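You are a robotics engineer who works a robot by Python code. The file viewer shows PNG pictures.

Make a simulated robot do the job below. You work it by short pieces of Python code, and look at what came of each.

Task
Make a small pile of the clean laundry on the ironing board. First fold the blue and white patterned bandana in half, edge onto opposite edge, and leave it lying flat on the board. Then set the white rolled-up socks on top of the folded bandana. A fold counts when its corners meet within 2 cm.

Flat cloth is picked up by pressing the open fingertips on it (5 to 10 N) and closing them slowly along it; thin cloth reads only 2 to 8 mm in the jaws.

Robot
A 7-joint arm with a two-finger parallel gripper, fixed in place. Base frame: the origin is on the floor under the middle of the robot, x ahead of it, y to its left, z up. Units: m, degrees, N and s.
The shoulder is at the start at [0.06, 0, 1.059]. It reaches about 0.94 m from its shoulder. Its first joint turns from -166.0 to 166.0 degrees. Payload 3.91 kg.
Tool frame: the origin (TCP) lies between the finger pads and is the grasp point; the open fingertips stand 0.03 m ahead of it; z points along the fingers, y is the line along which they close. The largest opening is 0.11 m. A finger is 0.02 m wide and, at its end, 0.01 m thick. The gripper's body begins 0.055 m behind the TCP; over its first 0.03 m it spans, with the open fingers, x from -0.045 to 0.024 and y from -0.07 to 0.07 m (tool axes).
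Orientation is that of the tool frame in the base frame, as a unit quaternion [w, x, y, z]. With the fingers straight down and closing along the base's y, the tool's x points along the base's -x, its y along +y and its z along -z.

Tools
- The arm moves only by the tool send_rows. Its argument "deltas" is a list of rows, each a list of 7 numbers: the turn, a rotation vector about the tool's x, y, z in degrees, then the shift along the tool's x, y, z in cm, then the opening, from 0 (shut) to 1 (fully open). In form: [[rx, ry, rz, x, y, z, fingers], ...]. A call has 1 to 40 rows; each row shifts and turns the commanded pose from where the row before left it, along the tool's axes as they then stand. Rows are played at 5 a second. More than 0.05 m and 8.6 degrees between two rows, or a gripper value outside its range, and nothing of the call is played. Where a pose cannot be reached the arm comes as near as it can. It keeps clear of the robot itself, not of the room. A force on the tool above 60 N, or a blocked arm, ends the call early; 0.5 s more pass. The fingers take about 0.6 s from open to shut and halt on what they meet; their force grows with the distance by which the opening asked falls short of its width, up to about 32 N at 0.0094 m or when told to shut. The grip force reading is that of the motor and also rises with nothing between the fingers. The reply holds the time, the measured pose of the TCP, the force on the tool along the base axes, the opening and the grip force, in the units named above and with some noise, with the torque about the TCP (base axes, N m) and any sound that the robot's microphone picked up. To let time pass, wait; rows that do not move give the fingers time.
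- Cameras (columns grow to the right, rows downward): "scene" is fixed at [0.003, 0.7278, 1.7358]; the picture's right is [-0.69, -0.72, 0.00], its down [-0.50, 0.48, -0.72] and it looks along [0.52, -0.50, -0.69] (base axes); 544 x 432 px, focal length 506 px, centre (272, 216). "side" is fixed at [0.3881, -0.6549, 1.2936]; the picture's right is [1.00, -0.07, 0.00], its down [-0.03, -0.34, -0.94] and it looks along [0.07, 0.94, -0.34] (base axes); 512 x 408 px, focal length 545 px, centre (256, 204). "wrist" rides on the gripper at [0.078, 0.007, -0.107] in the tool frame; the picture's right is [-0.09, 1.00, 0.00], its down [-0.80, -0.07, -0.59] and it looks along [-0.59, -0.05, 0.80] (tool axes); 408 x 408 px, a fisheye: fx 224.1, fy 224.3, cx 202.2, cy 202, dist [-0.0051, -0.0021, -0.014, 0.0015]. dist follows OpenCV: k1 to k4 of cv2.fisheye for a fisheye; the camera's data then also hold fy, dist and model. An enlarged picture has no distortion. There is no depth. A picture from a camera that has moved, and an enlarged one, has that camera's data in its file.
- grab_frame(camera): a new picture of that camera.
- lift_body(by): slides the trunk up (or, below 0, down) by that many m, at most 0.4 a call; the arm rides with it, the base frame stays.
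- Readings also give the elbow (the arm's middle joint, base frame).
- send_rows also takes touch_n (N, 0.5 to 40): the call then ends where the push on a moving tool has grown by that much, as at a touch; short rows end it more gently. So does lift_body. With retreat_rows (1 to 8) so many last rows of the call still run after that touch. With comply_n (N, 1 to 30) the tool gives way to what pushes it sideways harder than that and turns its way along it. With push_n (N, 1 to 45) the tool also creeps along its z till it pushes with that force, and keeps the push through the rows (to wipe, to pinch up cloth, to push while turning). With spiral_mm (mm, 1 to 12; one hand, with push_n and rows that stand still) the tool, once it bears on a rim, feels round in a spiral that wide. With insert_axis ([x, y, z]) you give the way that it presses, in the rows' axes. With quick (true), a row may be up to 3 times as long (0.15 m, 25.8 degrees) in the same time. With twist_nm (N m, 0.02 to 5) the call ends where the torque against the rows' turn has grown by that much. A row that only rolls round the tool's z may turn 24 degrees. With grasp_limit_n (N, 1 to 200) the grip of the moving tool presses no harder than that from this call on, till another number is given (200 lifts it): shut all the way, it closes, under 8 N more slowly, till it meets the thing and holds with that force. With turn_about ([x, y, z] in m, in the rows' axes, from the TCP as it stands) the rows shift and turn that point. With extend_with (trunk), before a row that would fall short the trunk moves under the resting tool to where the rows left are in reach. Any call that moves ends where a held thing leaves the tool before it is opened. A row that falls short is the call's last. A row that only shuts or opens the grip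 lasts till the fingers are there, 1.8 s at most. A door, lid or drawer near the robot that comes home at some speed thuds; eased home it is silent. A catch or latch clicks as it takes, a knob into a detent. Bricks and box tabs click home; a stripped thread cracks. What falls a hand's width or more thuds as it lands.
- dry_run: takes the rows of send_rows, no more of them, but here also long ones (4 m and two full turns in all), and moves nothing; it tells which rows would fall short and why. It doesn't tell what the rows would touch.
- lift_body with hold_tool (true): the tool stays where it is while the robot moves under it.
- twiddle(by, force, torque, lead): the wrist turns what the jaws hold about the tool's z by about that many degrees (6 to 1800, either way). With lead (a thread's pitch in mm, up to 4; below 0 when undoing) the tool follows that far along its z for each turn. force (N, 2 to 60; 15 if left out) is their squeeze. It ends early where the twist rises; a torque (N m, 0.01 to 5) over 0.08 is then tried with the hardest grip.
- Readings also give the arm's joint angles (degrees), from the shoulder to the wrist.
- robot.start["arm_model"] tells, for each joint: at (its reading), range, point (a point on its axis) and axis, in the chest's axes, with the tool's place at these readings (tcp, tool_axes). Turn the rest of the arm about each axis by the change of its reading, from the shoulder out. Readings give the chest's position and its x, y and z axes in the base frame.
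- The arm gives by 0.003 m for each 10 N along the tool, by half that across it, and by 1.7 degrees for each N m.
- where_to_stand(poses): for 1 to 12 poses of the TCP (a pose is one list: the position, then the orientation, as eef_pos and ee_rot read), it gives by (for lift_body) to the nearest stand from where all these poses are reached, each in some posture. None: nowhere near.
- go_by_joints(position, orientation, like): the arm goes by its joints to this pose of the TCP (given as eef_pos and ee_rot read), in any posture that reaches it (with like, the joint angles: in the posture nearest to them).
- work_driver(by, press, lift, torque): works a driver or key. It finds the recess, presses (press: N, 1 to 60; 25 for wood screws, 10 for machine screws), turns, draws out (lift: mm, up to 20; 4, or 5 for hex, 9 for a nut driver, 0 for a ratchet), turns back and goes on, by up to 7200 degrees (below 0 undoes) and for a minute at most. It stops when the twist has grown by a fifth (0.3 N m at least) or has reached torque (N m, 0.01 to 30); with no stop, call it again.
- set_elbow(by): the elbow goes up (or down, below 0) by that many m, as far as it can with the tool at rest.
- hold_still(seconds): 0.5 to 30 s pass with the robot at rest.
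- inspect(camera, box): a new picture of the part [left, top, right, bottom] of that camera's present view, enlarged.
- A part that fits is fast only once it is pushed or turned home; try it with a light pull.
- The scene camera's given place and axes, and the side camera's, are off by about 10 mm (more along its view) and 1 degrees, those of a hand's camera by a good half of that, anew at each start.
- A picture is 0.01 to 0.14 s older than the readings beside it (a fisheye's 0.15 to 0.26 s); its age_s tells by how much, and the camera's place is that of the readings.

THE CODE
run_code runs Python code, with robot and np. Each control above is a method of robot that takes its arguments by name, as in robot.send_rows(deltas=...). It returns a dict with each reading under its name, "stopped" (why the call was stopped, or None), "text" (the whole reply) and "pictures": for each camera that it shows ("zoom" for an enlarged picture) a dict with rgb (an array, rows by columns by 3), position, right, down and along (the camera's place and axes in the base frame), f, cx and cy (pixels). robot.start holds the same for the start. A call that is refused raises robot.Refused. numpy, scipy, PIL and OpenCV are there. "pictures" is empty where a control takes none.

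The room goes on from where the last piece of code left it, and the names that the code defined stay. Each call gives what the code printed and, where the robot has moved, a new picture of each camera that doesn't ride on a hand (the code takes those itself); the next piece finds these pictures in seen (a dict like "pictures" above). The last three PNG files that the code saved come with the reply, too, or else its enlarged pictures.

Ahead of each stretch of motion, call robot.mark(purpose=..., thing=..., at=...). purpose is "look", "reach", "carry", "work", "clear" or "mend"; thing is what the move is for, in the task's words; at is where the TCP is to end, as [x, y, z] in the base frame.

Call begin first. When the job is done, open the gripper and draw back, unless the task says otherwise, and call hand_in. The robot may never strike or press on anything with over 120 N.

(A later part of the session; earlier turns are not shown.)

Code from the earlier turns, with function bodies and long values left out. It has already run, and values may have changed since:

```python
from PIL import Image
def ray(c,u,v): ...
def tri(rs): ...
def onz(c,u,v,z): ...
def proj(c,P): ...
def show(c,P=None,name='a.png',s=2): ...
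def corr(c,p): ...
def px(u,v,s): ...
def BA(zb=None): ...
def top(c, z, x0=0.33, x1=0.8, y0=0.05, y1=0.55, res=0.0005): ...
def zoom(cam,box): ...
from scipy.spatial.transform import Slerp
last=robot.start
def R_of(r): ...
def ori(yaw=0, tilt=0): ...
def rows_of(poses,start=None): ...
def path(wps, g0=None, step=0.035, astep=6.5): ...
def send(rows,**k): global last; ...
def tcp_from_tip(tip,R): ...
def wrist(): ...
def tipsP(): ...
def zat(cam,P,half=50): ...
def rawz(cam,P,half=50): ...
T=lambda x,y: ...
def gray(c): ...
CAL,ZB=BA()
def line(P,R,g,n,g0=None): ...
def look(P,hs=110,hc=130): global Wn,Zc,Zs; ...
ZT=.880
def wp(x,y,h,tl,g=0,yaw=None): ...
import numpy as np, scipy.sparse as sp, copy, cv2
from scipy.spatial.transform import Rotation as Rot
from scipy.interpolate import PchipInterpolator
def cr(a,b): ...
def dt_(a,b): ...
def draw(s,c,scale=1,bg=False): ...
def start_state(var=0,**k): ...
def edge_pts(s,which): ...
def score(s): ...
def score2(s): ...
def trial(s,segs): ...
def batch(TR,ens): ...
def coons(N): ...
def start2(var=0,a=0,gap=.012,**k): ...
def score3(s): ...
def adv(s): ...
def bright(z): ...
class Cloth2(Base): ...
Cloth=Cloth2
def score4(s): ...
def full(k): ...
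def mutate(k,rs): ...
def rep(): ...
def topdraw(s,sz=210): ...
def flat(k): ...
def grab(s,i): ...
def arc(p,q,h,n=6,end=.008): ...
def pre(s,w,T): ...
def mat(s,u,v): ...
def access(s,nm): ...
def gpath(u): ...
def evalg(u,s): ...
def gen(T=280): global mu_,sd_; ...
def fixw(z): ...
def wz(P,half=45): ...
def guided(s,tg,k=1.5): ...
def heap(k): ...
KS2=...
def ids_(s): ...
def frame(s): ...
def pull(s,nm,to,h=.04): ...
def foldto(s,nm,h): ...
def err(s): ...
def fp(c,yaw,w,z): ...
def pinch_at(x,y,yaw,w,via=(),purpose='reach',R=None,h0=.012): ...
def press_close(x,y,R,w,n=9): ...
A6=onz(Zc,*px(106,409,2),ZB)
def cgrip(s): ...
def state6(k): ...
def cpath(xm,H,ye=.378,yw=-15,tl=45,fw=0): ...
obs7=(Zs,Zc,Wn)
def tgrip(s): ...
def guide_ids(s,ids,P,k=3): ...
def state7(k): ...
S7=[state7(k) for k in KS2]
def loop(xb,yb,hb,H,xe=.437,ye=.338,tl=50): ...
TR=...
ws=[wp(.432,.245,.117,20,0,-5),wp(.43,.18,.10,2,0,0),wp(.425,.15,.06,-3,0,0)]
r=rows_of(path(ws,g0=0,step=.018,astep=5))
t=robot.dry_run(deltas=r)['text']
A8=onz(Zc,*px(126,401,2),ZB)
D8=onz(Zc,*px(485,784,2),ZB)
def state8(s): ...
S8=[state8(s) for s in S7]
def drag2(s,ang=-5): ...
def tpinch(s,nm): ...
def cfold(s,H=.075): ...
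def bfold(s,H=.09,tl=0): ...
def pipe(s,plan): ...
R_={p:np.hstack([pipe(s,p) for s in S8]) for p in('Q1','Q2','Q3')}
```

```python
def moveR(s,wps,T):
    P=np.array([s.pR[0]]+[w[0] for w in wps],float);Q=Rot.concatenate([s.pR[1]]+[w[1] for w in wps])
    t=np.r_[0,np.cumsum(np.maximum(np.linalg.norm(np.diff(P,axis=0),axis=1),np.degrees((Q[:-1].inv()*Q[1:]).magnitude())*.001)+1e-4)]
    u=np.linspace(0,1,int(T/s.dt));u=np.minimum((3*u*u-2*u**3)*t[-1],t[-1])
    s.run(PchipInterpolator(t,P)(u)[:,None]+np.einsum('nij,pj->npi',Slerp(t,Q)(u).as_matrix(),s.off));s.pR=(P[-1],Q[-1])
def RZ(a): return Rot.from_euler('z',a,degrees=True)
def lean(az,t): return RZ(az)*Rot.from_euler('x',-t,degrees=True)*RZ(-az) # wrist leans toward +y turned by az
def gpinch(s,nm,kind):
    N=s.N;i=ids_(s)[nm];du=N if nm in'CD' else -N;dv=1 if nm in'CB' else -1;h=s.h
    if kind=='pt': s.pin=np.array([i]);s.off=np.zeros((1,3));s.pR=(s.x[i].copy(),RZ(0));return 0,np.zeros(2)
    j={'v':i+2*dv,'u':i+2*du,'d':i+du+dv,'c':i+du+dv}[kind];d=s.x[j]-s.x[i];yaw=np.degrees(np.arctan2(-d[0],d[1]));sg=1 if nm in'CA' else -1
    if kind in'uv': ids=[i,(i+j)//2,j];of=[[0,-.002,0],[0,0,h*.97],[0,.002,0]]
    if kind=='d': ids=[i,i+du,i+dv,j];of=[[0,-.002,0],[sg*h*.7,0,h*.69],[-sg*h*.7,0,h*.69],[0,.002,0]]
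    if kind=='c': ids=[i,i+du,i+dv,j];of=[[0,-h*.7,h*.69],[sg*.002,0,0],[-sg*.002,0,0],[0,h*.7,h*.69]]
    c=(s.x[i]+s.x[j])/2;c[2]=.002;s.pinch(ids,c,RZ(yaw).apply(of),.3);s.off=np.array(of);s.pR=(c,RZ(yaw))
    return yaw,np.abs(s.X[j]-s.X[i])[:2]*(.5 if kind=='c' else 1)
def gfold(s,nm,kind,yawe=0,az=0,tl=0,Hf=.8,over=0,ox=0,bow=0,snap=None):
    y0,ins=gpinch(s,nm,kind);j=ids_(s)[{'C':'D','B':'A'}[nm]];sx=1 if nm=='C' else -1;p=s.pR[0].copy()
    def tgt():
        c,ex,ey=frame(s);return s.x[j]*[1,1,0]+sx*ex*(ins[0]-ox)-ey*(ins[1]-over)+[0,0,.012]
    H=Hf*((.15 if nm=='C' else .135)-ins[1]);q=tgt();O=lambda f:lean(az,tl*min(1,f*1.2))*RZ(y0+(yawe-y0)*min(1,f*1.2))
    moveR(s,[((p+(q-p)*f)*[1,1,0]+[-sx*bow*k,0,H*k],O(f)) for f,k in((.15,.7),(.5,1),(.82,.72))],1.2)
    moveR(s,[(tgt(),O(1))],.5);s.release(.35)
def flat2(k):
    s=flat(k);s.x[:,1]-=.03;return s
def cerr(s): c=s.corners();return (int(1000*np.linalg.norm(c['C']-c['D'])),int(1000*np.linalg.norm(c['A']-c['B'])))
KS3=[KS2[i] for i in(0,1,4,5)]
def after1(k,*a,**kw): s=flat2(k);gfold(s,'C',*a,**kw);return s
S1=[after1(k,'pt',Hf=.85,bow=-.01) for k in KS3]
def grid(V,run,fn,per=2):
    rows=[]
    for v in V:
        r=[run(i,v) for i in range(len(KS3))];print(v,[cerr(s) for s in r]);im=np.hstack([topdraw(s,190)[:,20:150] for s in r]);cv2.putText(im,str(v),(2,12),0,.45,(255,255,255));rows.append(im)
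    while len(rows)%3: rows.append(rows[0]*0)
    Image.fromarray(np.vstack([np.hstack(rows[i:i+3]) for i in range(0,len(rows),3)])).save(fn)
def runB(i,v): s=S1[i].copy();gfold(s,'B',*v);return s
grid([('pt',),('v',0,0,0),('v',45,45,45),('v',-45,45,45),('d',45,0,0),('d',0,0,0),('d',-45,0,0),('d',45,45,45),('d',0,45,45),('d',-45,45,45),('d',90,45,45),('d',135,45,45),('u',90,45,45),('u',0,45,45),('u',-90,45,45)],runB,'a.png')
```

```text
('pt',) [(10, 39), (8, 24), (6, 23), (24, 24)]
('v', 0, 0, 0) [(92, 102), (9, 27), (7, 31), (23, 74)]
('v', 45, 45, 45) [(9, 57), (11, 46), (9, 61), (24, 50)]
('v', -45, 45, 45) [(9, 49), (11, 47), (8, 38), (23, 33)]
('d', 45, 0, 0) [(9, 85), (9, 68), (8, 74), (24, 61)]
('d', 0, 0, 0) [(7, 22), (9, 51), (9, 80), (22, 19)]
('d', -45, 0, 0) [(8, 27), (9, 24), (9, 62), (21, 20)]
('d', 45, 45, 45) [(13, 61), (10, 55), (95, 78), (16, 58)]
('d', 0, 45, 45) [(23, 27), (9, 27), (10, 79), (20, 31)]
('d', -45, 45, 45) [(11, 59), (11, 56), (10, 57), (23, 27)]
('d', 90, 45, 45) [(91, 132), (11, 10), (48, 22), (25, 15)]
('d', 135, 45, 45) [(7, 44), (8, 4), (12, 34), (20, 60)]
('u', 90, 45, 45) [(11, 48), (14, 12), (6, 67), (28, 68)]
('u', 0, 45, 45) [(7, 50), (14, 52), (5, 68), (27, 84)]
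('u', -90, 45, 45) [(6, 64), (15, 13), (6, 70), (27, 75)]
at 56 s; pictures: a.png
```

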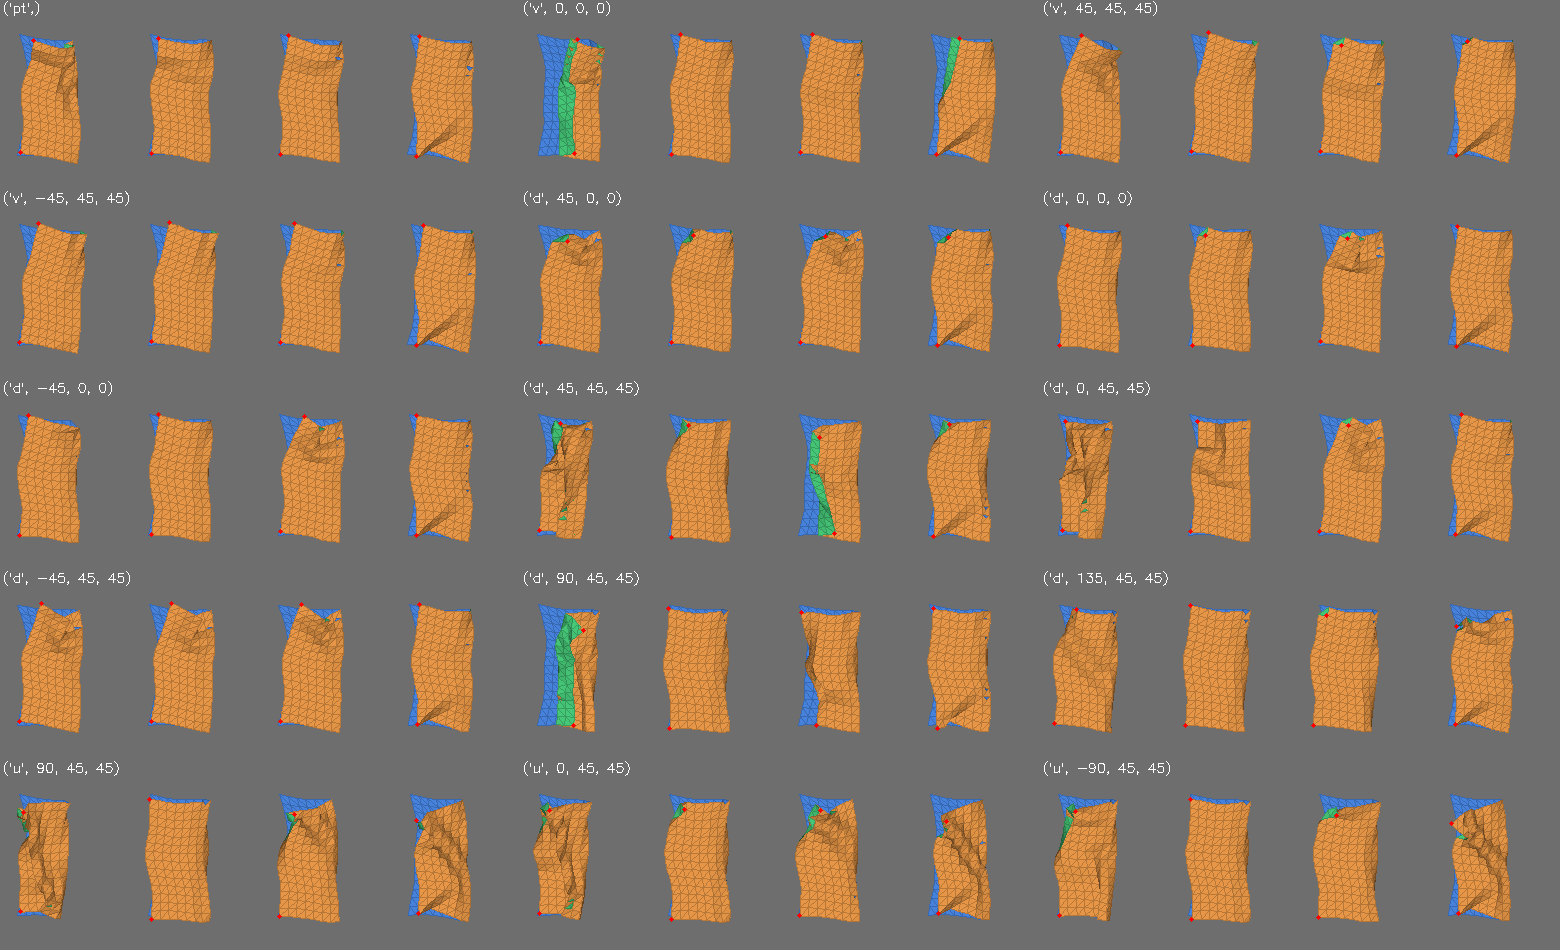

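```python
def runC(i,v): s=after1(KS3[i],*v,bow=-.01);gfold(s,'B','pt');return s
grid([('v',0,0,50),('v',45,45,60),('v',90,45,60),('v',90,90,60),('v',45,0,50),('v',-45,0,50),('v',135,90,50),('u',-90,0,50),('u',-45,0,50),('u',0,20,55),('u',45,45,60),('u',90,80,60),('d',45,45,60),('d',0,10,55),('c',45,45,60)],runC,'a.png')
```

```text
('v', 0, 0, 50) [(10, 31), (8, 22), (8, 25), (50, 27)]
('v', 45, 45, 60) [(8, 20), (8, 20), (6, 21), (7, 23)]
('v', 90, 45, 60) [(6, 26), (7, 20), (6, 23), (8, 25)]
('v', 90, 90, 60) [(42, 23), (7, 22), (42, 23), (70, 29)]
('v', 45, 0, 50) [(8, 27), (9, 21), (7, 25), (52, 28)]
('v', -45, 0, 50) [(9, 28), (8, 21), (8, 25), (10, 20)]
('v', 135, 90, 50) [(6, 25), (8, 20), (7, 21), (53, 25)]
('u', -90, 0, 50) [(44, 24), (46, 38), (45, 37), (58, 15)]
('u', -45, 0, 50) [(43, 21), (45, 36), (45, 34), (56, 16)]
('u', 0, 20, 55) [(45, 16), (43, 31), (45, 35), (21, 33)]
('u', 45, 45, 60) [(42, 8), (10, 13), (8, 12), (11, 27)]
('u', 90, 80, 60) [(6, 15), (8, 33), (7, 19), (7, 19)]
('d', 45, 45, 60) [(7, 25), (16, 9), (6, 27), (14, 27)]
('d', 0, 10, 55) [(6, 25), (17, 26), (7, 25), (20, 72)]
('c', 45, 45, 60) [(18, 10), (17, 12), (22, 6), (14, 16)]
at 56 s; pictures: a.png
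```

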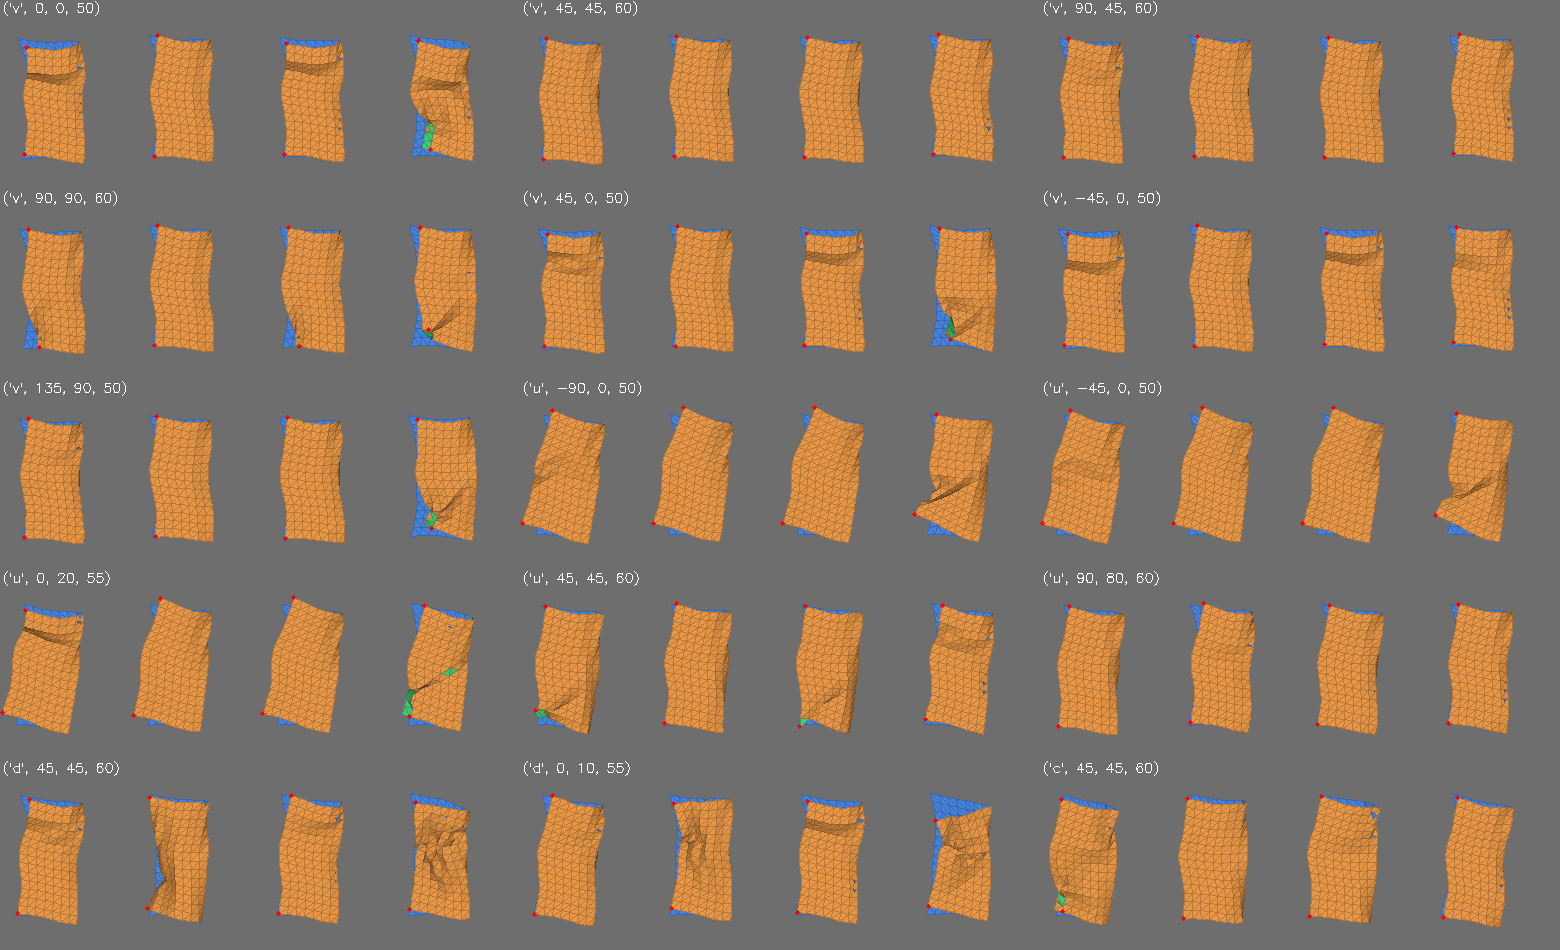

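```python
def cfold2(s,H=.085):
    D=s.x[s.N-1].copy()
    s.move([(D[0]-.005,D[1]-.16,H,30,22),(D[0],D[1]-.085,H*.75,55,42)],1.2);D=s.x[s.N-1].copy();s.move([(D[0]+.002,D[1]-.035,.012,60,45)],.6);s.release(.3)
def pipe(s,plan):
    s=s.copy();col=[]
    if plan in('Q1','Q0'):
        cfold2(s);col.append(topdraw(s))
        if plan=='Q1':drag2(s,0);col.append(topdraw(s))
    else:
        s.move([(.415,.125,.008,-3,0)],.6);s.release(.3)
        if plan=='Q3': pull(s,'B',(.72,.055),.015);s.release(.2)
        else: drag2(s,0)
        col.append(topdraw(s));gfold(s,'C','v',45,45,60,bow=-.01);col.append(topdraw(s))
    gfold(s,'B','pt',over=.008,bow=.01);col.append(topdraw(s));print(plan,err(s),end=' ');return np.vstack(col)
R_={p:np.hstack([pipe(s,p) for s in S8]) for p in('Q0','Q1','Q3')}
Image.fromarray(np.vstack([R_['Q0'],R_['Q1']])).save('a.png');Image.fromarray(R_['Q3']).save('b.png')
```

```text
Q0 (18, 26, 42) Q0 (38, 21, 29) Q0 (31, 25, 61) Q0 (7, 31, 36) Q0 (92, 42, 27) Q0 (90, 29, 44) Q1 (28, 32, 43) Q1 (41, 14, 22) Q1 (23, 35, 62) Q1 (17, 31, 39) Q1 (92, 40, 30) Q1 (30, 32, 36) Q3 (26, 41, 24) Q3 (10, 18, 21) Q3 (29, 55, 30) Q3 (7, 10, 24) Q3 (48, 21, 23) Q3 (49, 39, 23)
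at 56 s; pictures: a.png, b.png
```

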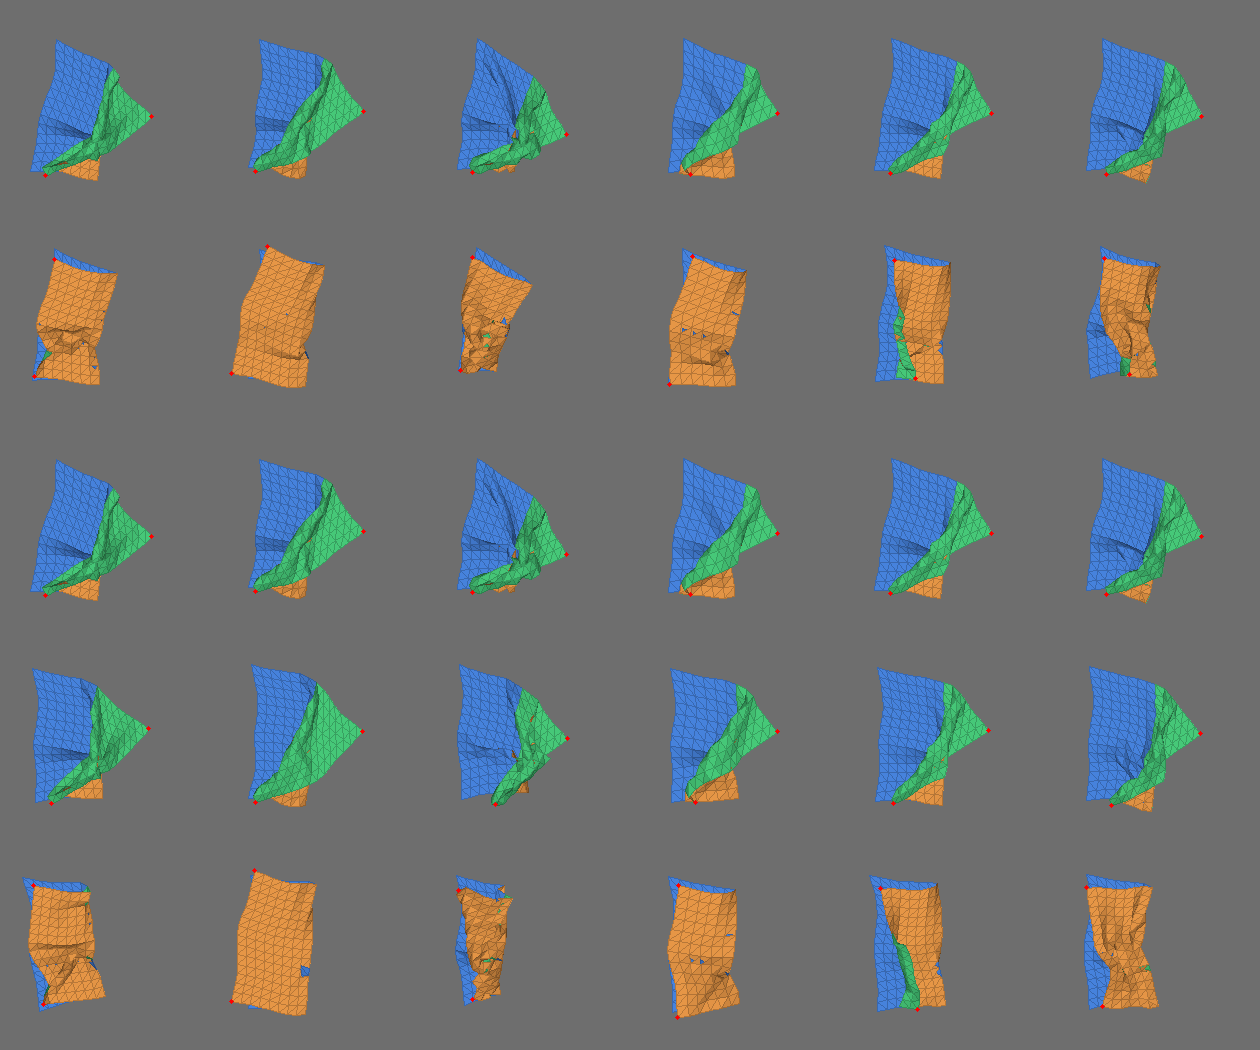

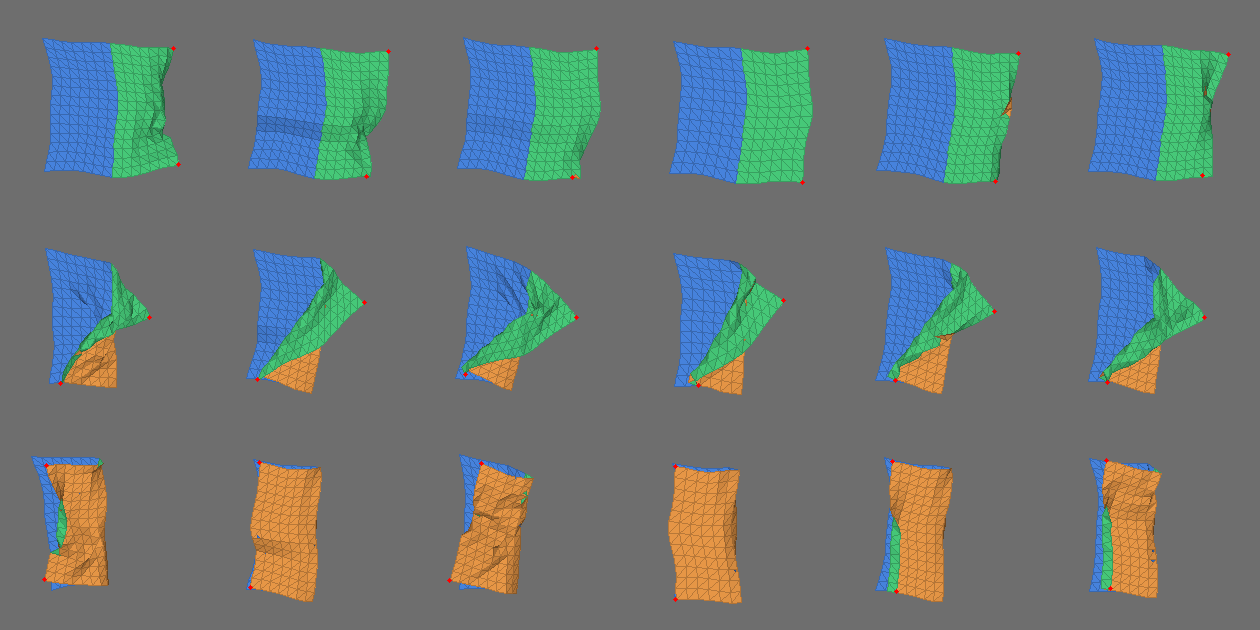

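```python
ws=[wp(.415,.148,.012,-15,0,-8)]
robot.mark(purpose='mend',thing='blue and white patterned bandana',at=[float(v) for v in ws[-1][0]])
send(rows_of(path(ws,g0=0,step=.015,astep=5)))
ws=[wp(.42,.138,.06,-8,.25,-12),wp(.47,.135,.085,0,.15,-30)]
robot.mark(purpose='clear',thing='blue and white patterned bandana',at=[float(v) for v in ws[-1][0]])
send([[0,0,0,0,0,0,.25]]+rows_of(path(ws,g0=.25,step=.025,astep=7)))
look([.54,.20,ZB+.01],90,110)
```

```text
{'stopped': None, 'clock': 57.9, 'eef_pos': [0.4129, 0.1401, 0.9237], 'ee_rot': [0.01, 0.067, 0.989, 0.129], 'force': [0.1, 0.2, 0.2], 'wrist_torque': [-0.03, 0.0, 0.04], 'grip_width': 0.0029, 'finger_force': 31.9}
{'stopped': None, 'clock': 64.8, 'eef_pos': [0.4703, 0.134, 0.996], 'ee_rot': [-0.001, 0.262, 0.965, 0.004], 'force': [-0.7, 0.3, -0.4], 'wrist_torque': [-0.02, 0.0, 0.02], 'grip_width': 0.0172, 'finger_force': 0.2}
at 65 s; pictures: scene, side, a.png, b.png, c.png
```

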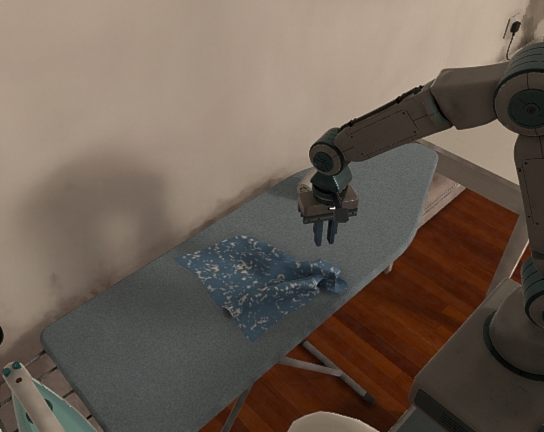

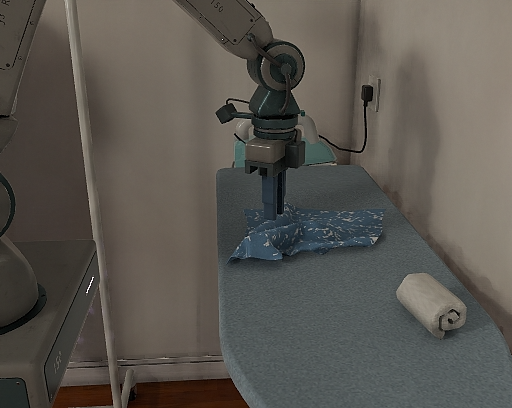

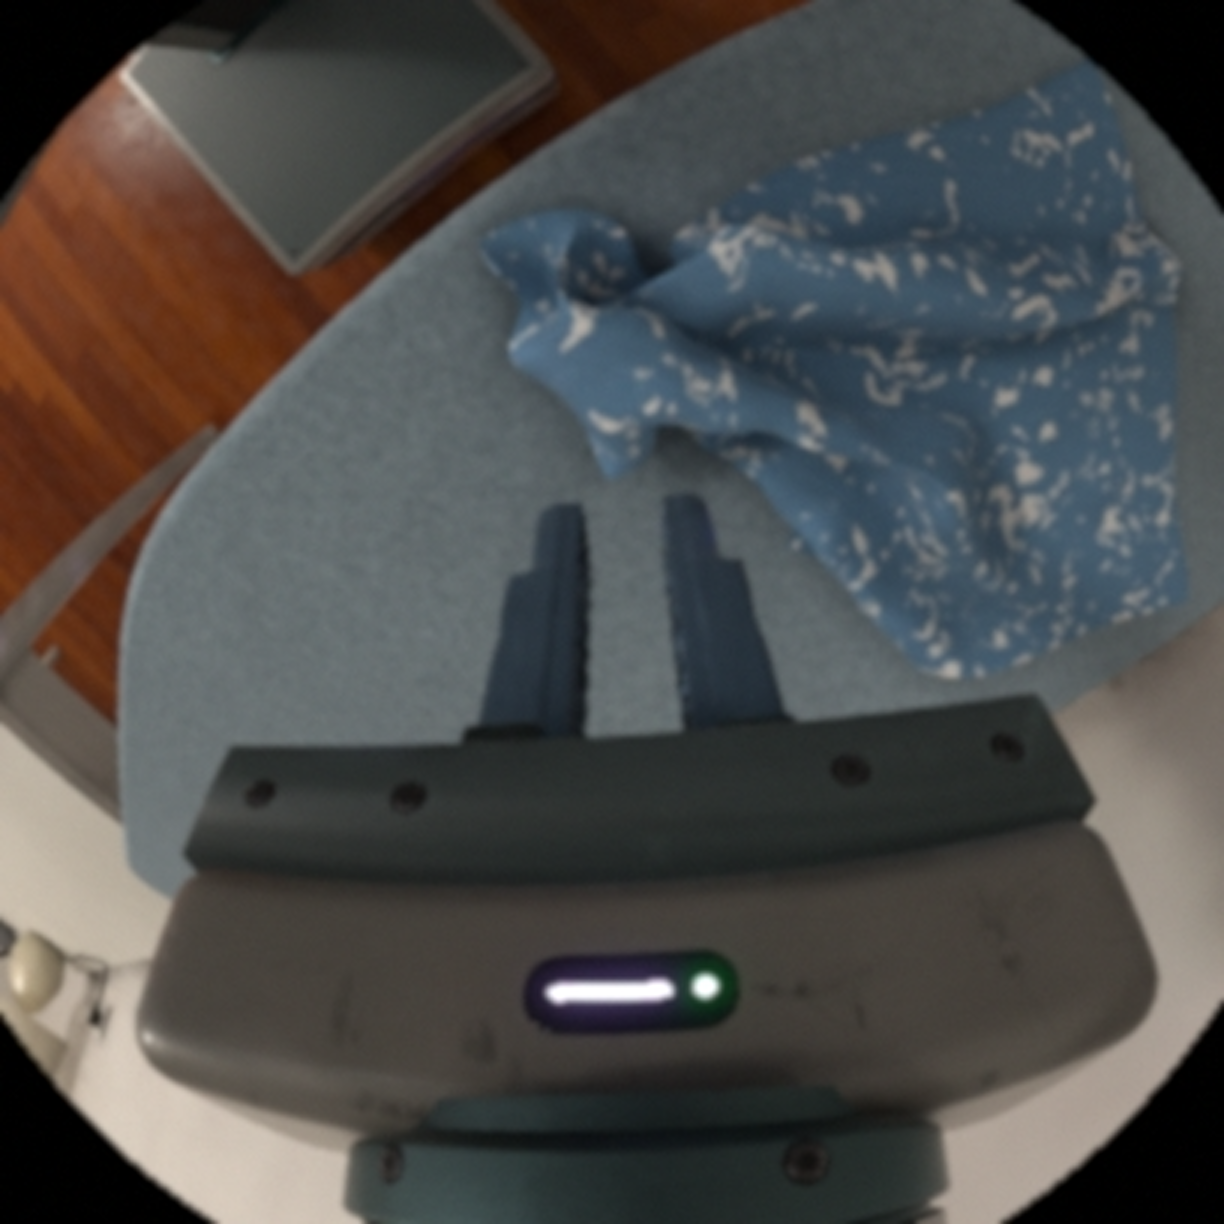

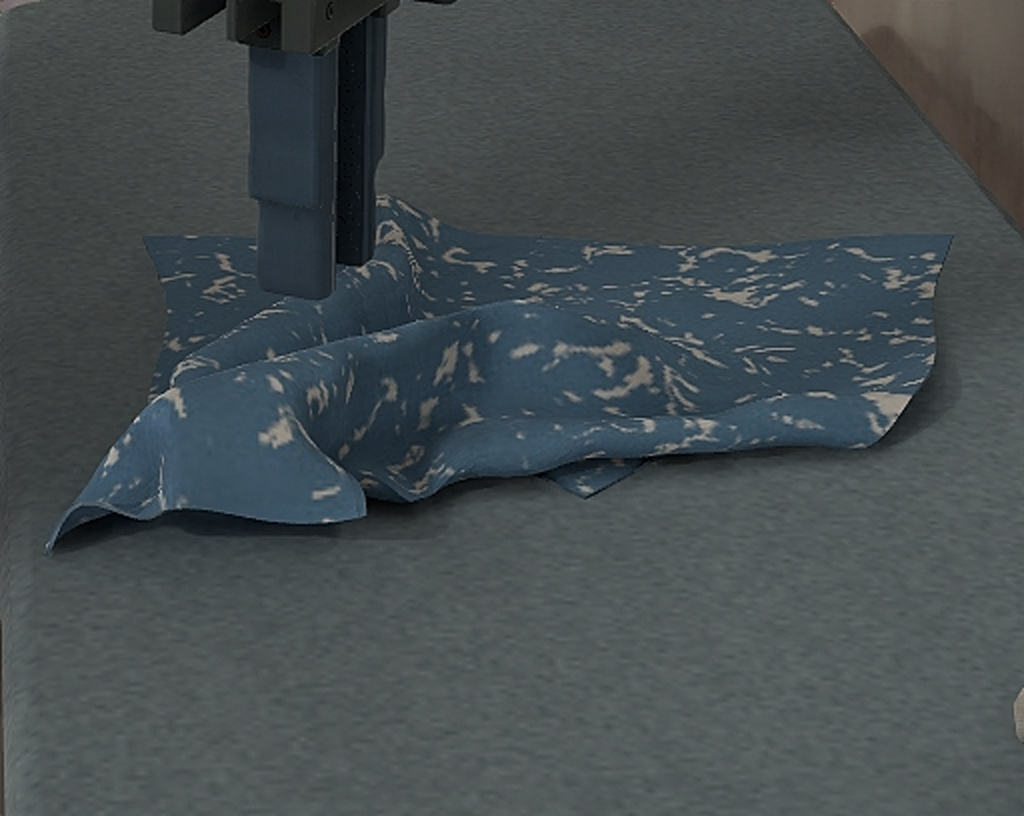

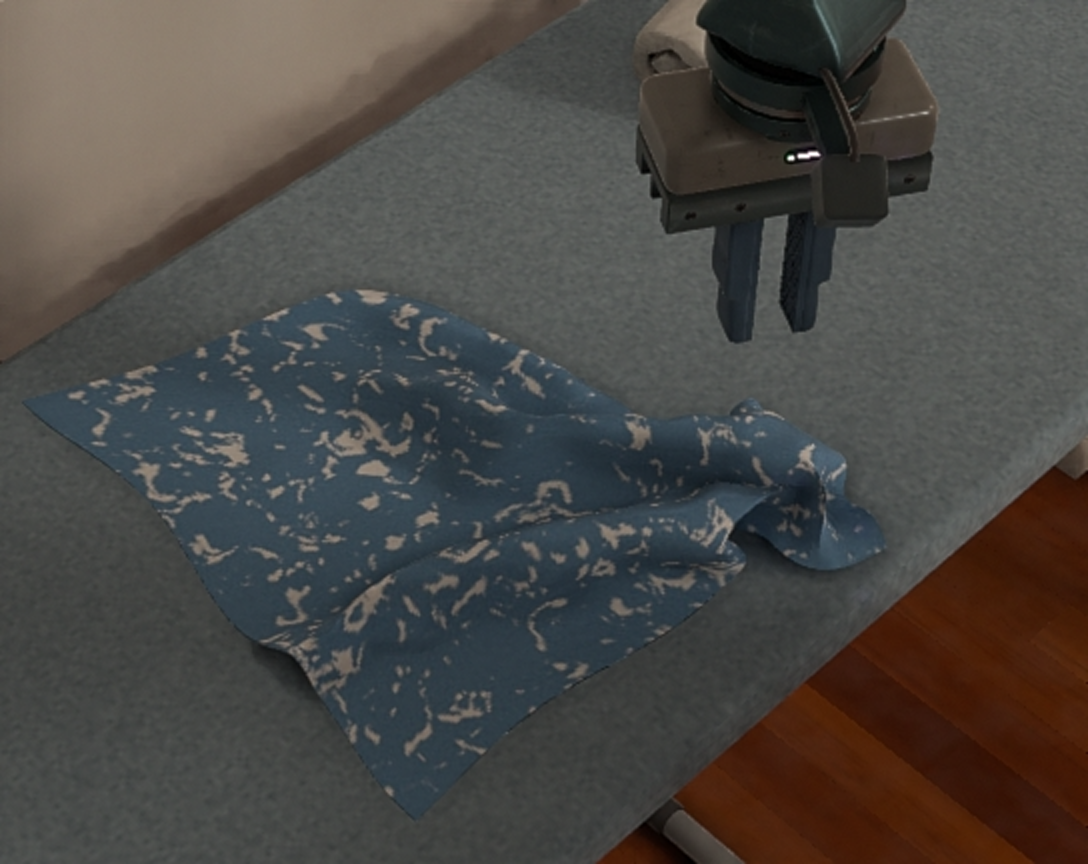

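```python
print(last['text'])
obs9=(Zs,Zc,Wn)
a9=wz([.556,.16,.885],35);b9=zat('side',[.556,.16,.885],43)
P=[[.5557,.1564,ZB],[.5557,.17,ZB+.015],[.5557,.16,ZB+.015]]
show(bright(a9),P,'a.png',2.5);show(bright(b9),P,'b.png');show(bright(zat('scene',[.556,.16,.885],45)),P,'c.png')
```

```text
clock: 64.8
eef_pos: [0.4703, 0.134, 0.996]
ee_rot: [-0.001, 0.262, 0.965, 0.004]
force: [-0.7, 0.3, -0.4]
wrist_torque: [-0.02, 0.0, 0.02]
grip_width: 0.0172
finger_force: 0.2
joint angles: [-30.3, 17.8, -14.6, 115.6, 6.5, 47.1, 42.3]
elbow: [0.1957, 0.0681, 1.4104]
joints allow a turn about the tool's z of: [180.0, -280.0]
trunk travel left (down, up): [-0.504, 0.106]
chest position: [0.0004, -0.0002, 1.0593]
chest axes: [[1.0, 0.0, 0.0], [0.0, 1.0, -0.0002], [0.0, 0.0002, 1.0]]
at 65 s; pictures: a.png, b.png, c.png
```

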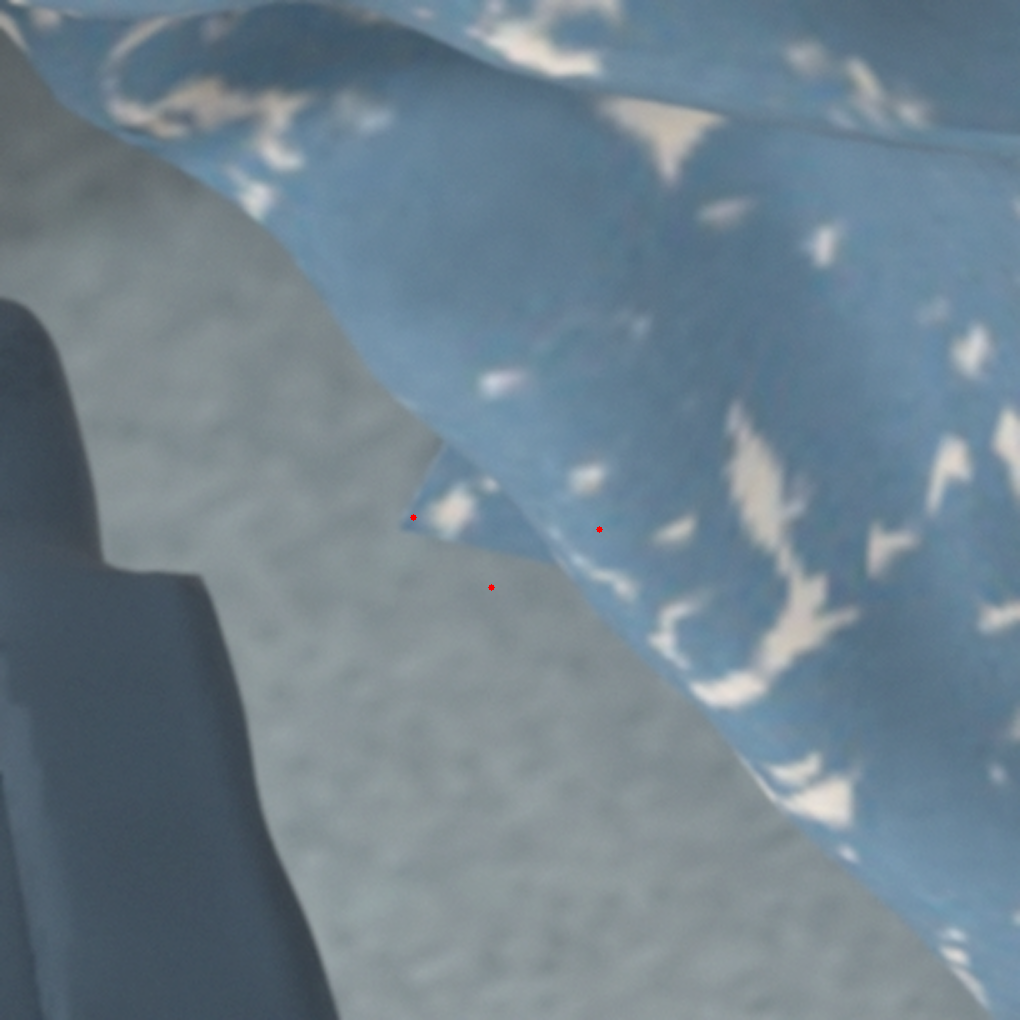

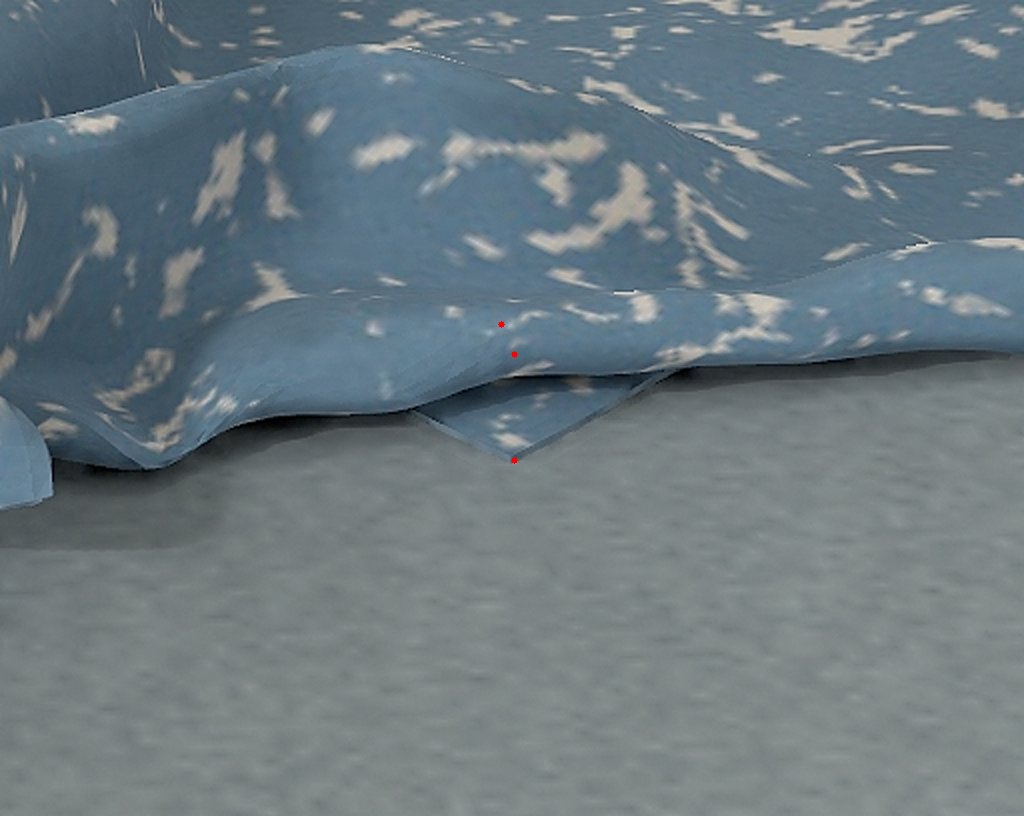

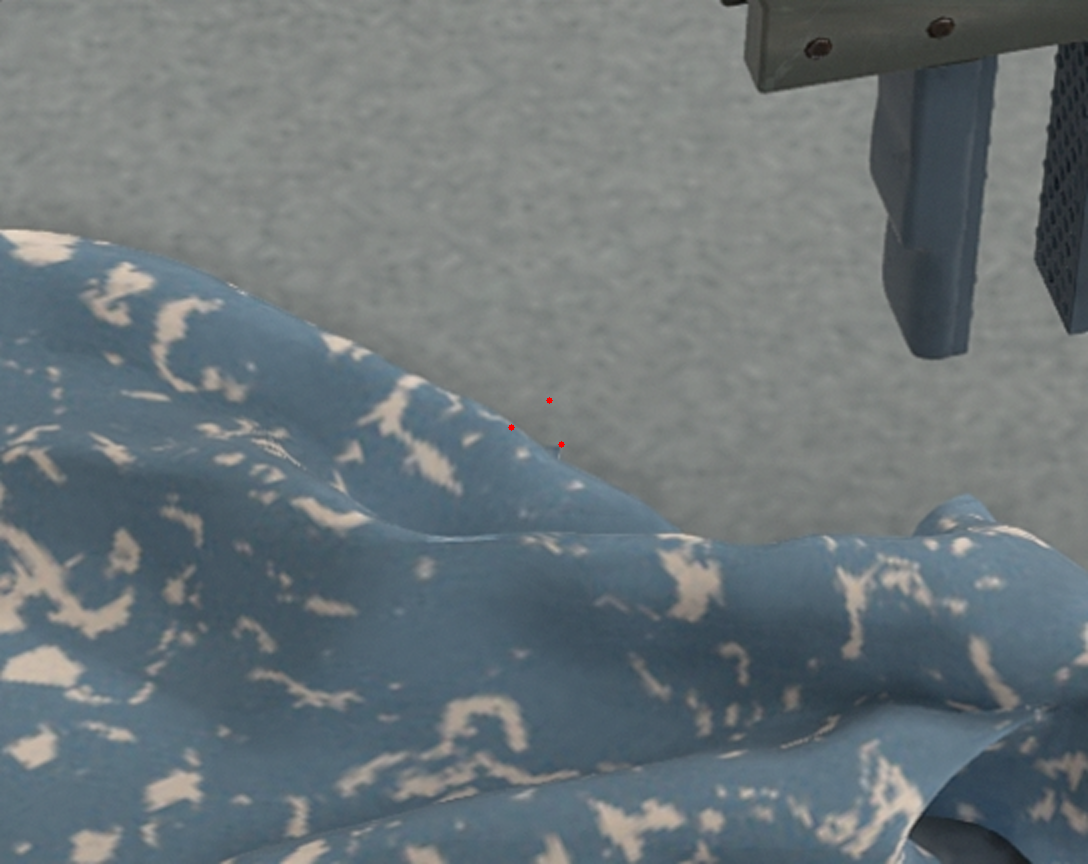

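```python
Rb=ori(-15)
robot.mark(purpose='mend',thing='blue and white patterned bandana',at=[.556,.164,ZT+.03])
ws=[wp(.548,.14,.05,0,0,-18),wp(.554,.149,.009,0,0,-15),wp(.556,.164,.006,0,0,-15)]
send(rows_of(path(ws,step=.018,astep=6)))
ps=[(tcp_from_tip([.556,.164,ZT+.006-.002*k],Rb),Rb,0) for k in range(1,7)]
send(rows_of(ps),touch_n=3);assert last['stopped']
def slide(wps,g=0,step=.01,push=6):
    z=last['eef_pos'][2];ws=[(np.array([x,y,z]),ori(yw),g) for x,y,yw in wps]
    send([[0,0,0,0,0,0,g]]+rows_of(path(ws,g0=g,step=step,astep=5)),push_n=push)
robot.mark(purpose='mend',thing='blue and white patterned bandana',at=[.595,.122,ZT+.03])
slide([(.595,.122,-2)])
look([.56,.18,ZB+.01],90,110)
```

```text
{'stopped': None, 'clock': 67.2, 'eef_pos': [0.5564, 0.1634, 0.9142], 'ee_rot': [0.0, 0.13, 0.992, 0.0], 'force': [0.6, 0.0, 0.4], 'wrist_torque': [0.0, -0.03, 0.01], 'grip_width': 0.0, 'finger_force': 24.7}
{'stopped': "stopped in row 5: the force on the tool changed by as much as was asked; the commanded pose now lies on the row's line, as far along as the tool got", 'clock': 68.8, 'eef_pos': [0.5562, 0.1639, 0.91], 'ee_rot': [0.0, 0.13, 0.992, 0.001], 'force': [1.2, -0.6, 1.6], 'wrist_torque': [-0.01, 0.03, -0.01], 'grip_width': 0.0, 'finger_force': 25.0}
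{'stopped': None, 'clock': 71.0, 'eef_pos': [0.5933, 0.1255, 0.9096], 'ee_rot': [0.002, 0.017, 1.0, 0.001], 'force': [-1.7, 2.4, 7.0], 'wrist_torque': [0.13, 0.04, -0.03], 'grip_width': 0.0, 'finger_force': 24.8}
at 71 s; pictures: scene, side, a.png, b.png, c.png
```

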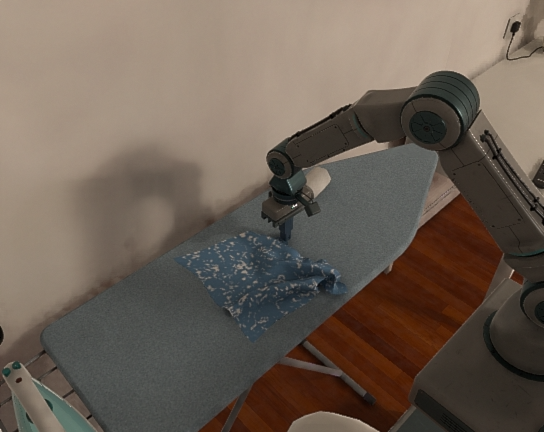

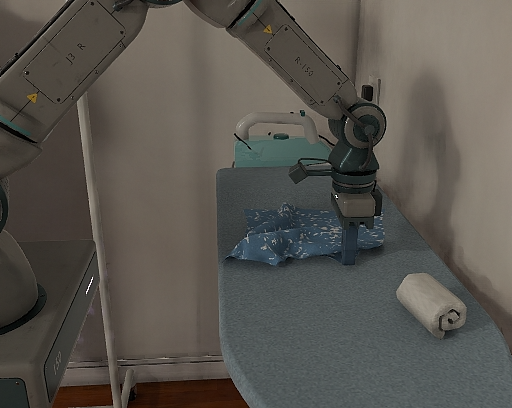

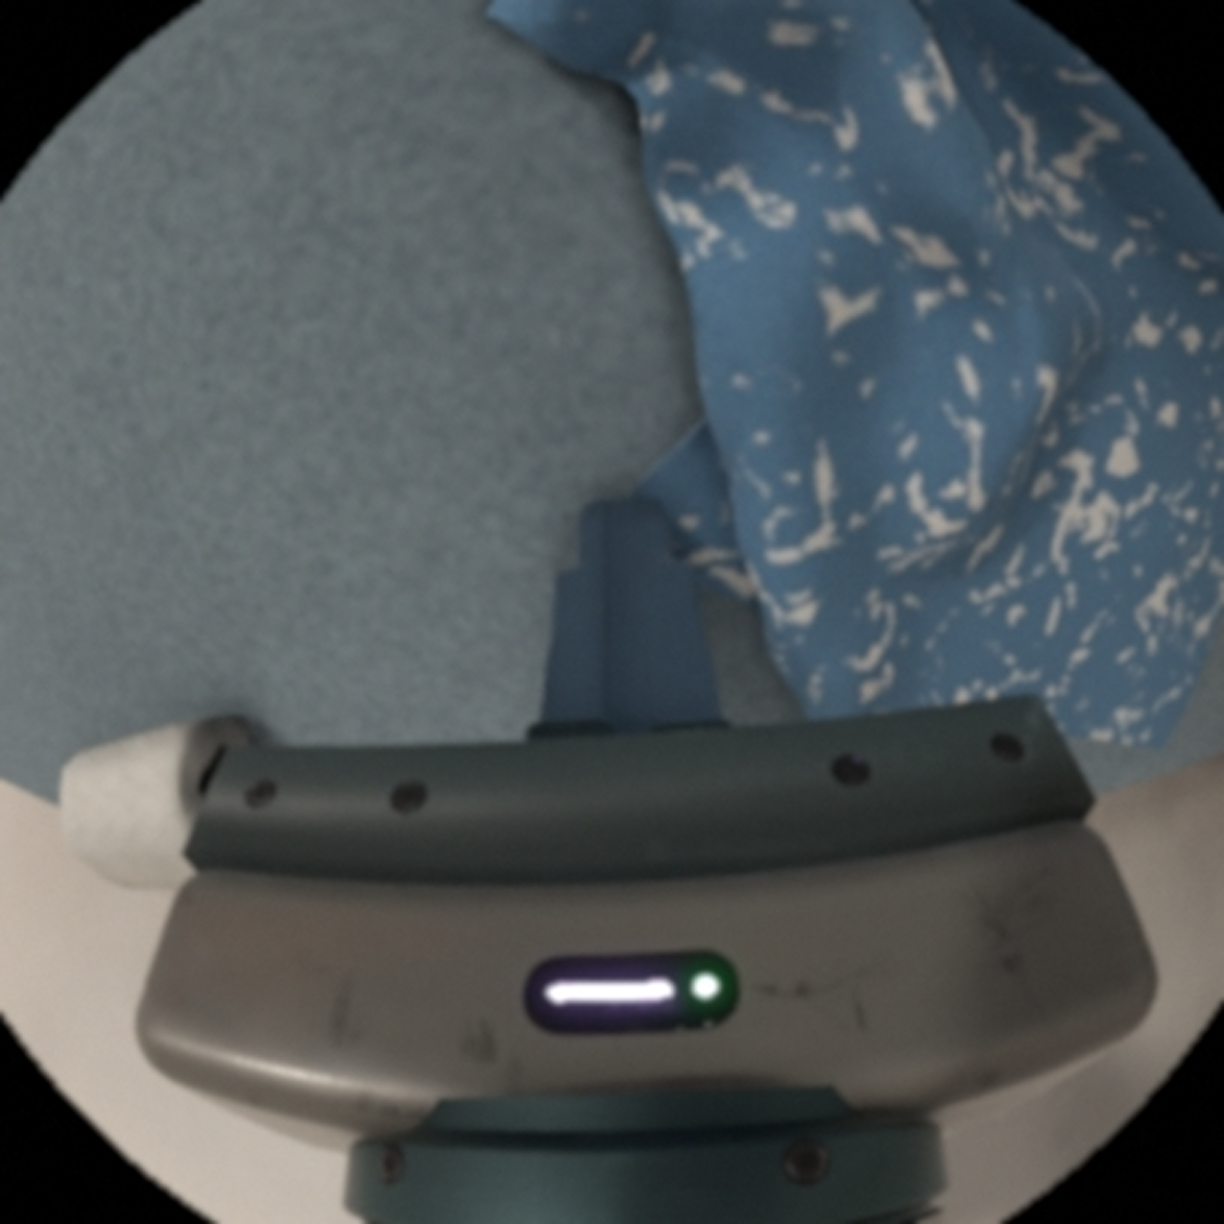

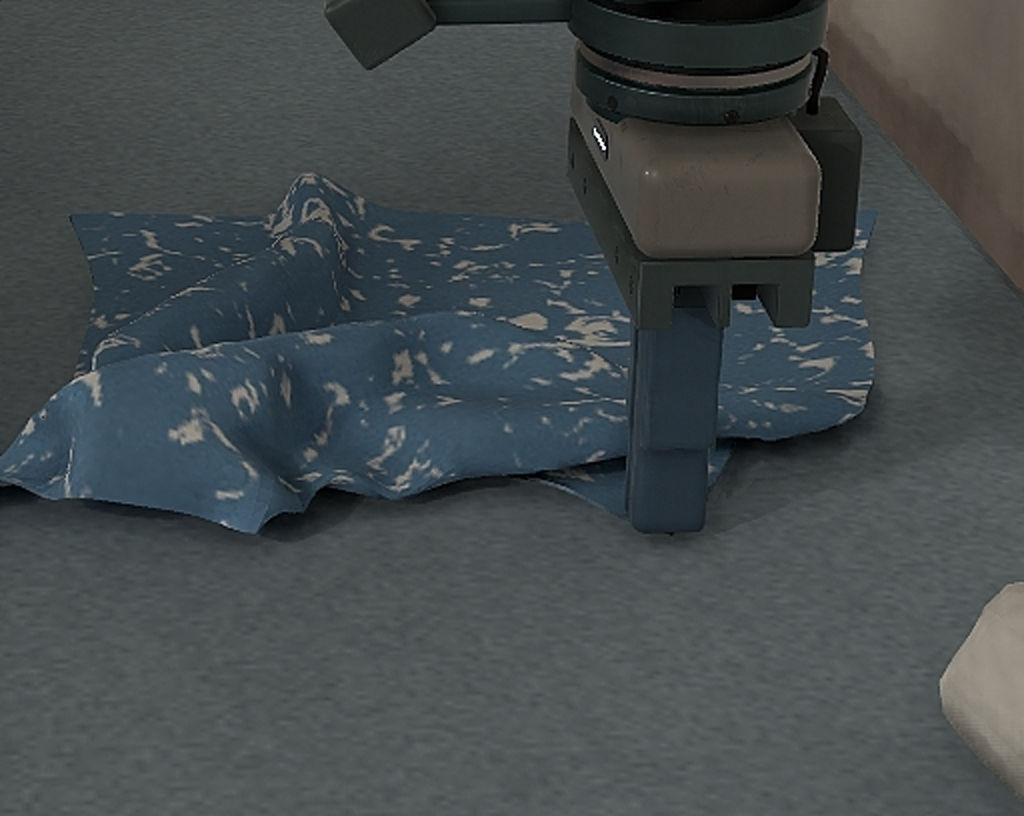

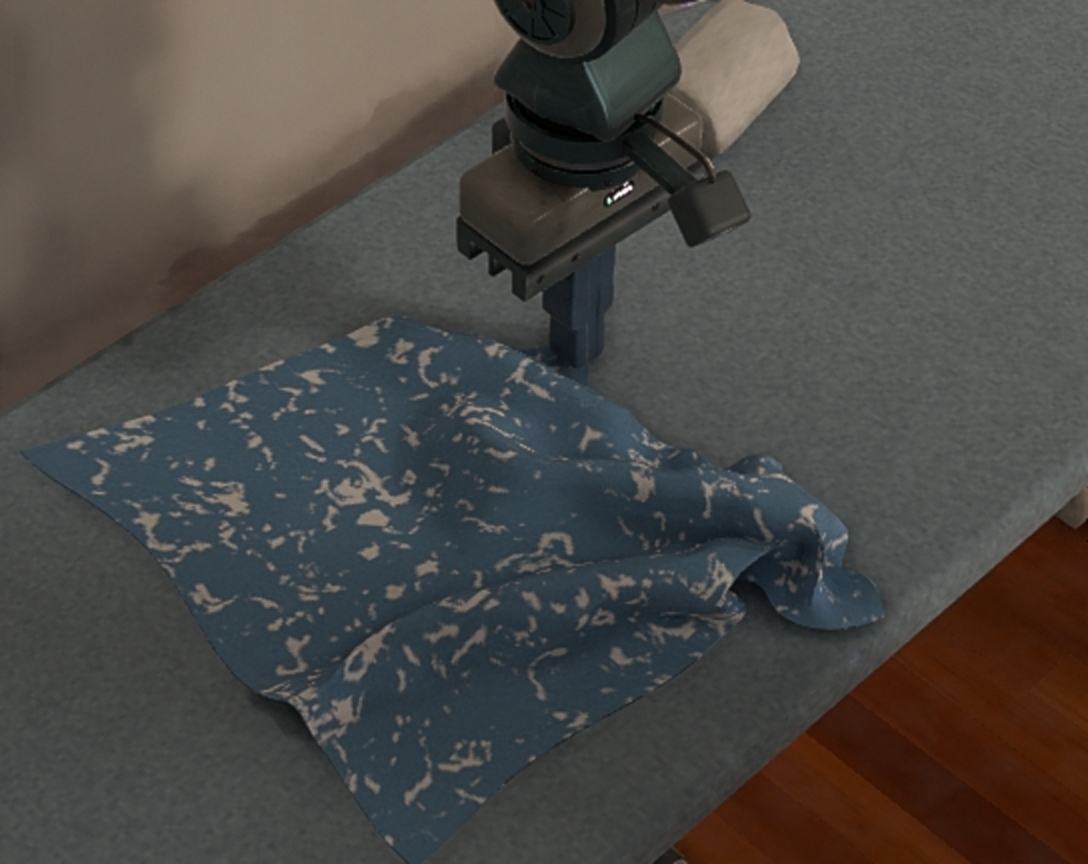

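```python
robot.mark(purpose='mend',thing='blue and white patterned bandana',at=[.712,.062,ZT+.03])
slide([(.655,.082,15),(.712,.062,30)],step=.013)
look([.57,.2,ZB+.01],105,120)
```

```text
{'stopped': None, 'clock': 74.2, 'eef_pos': [0.7118, 0.0596, 0.912], 'ee_rot': [-0.002, -0.258, 0.966, 0.001], 'force': [-2.2, 0.6, 6.2], 'wrist_torque': [0.04, 0.1, 0.06], 'grip_width': 0.0, 'finger_force': 25.1}
at 74 s; pictures: scene, side, a.png, b.png, c.png
```

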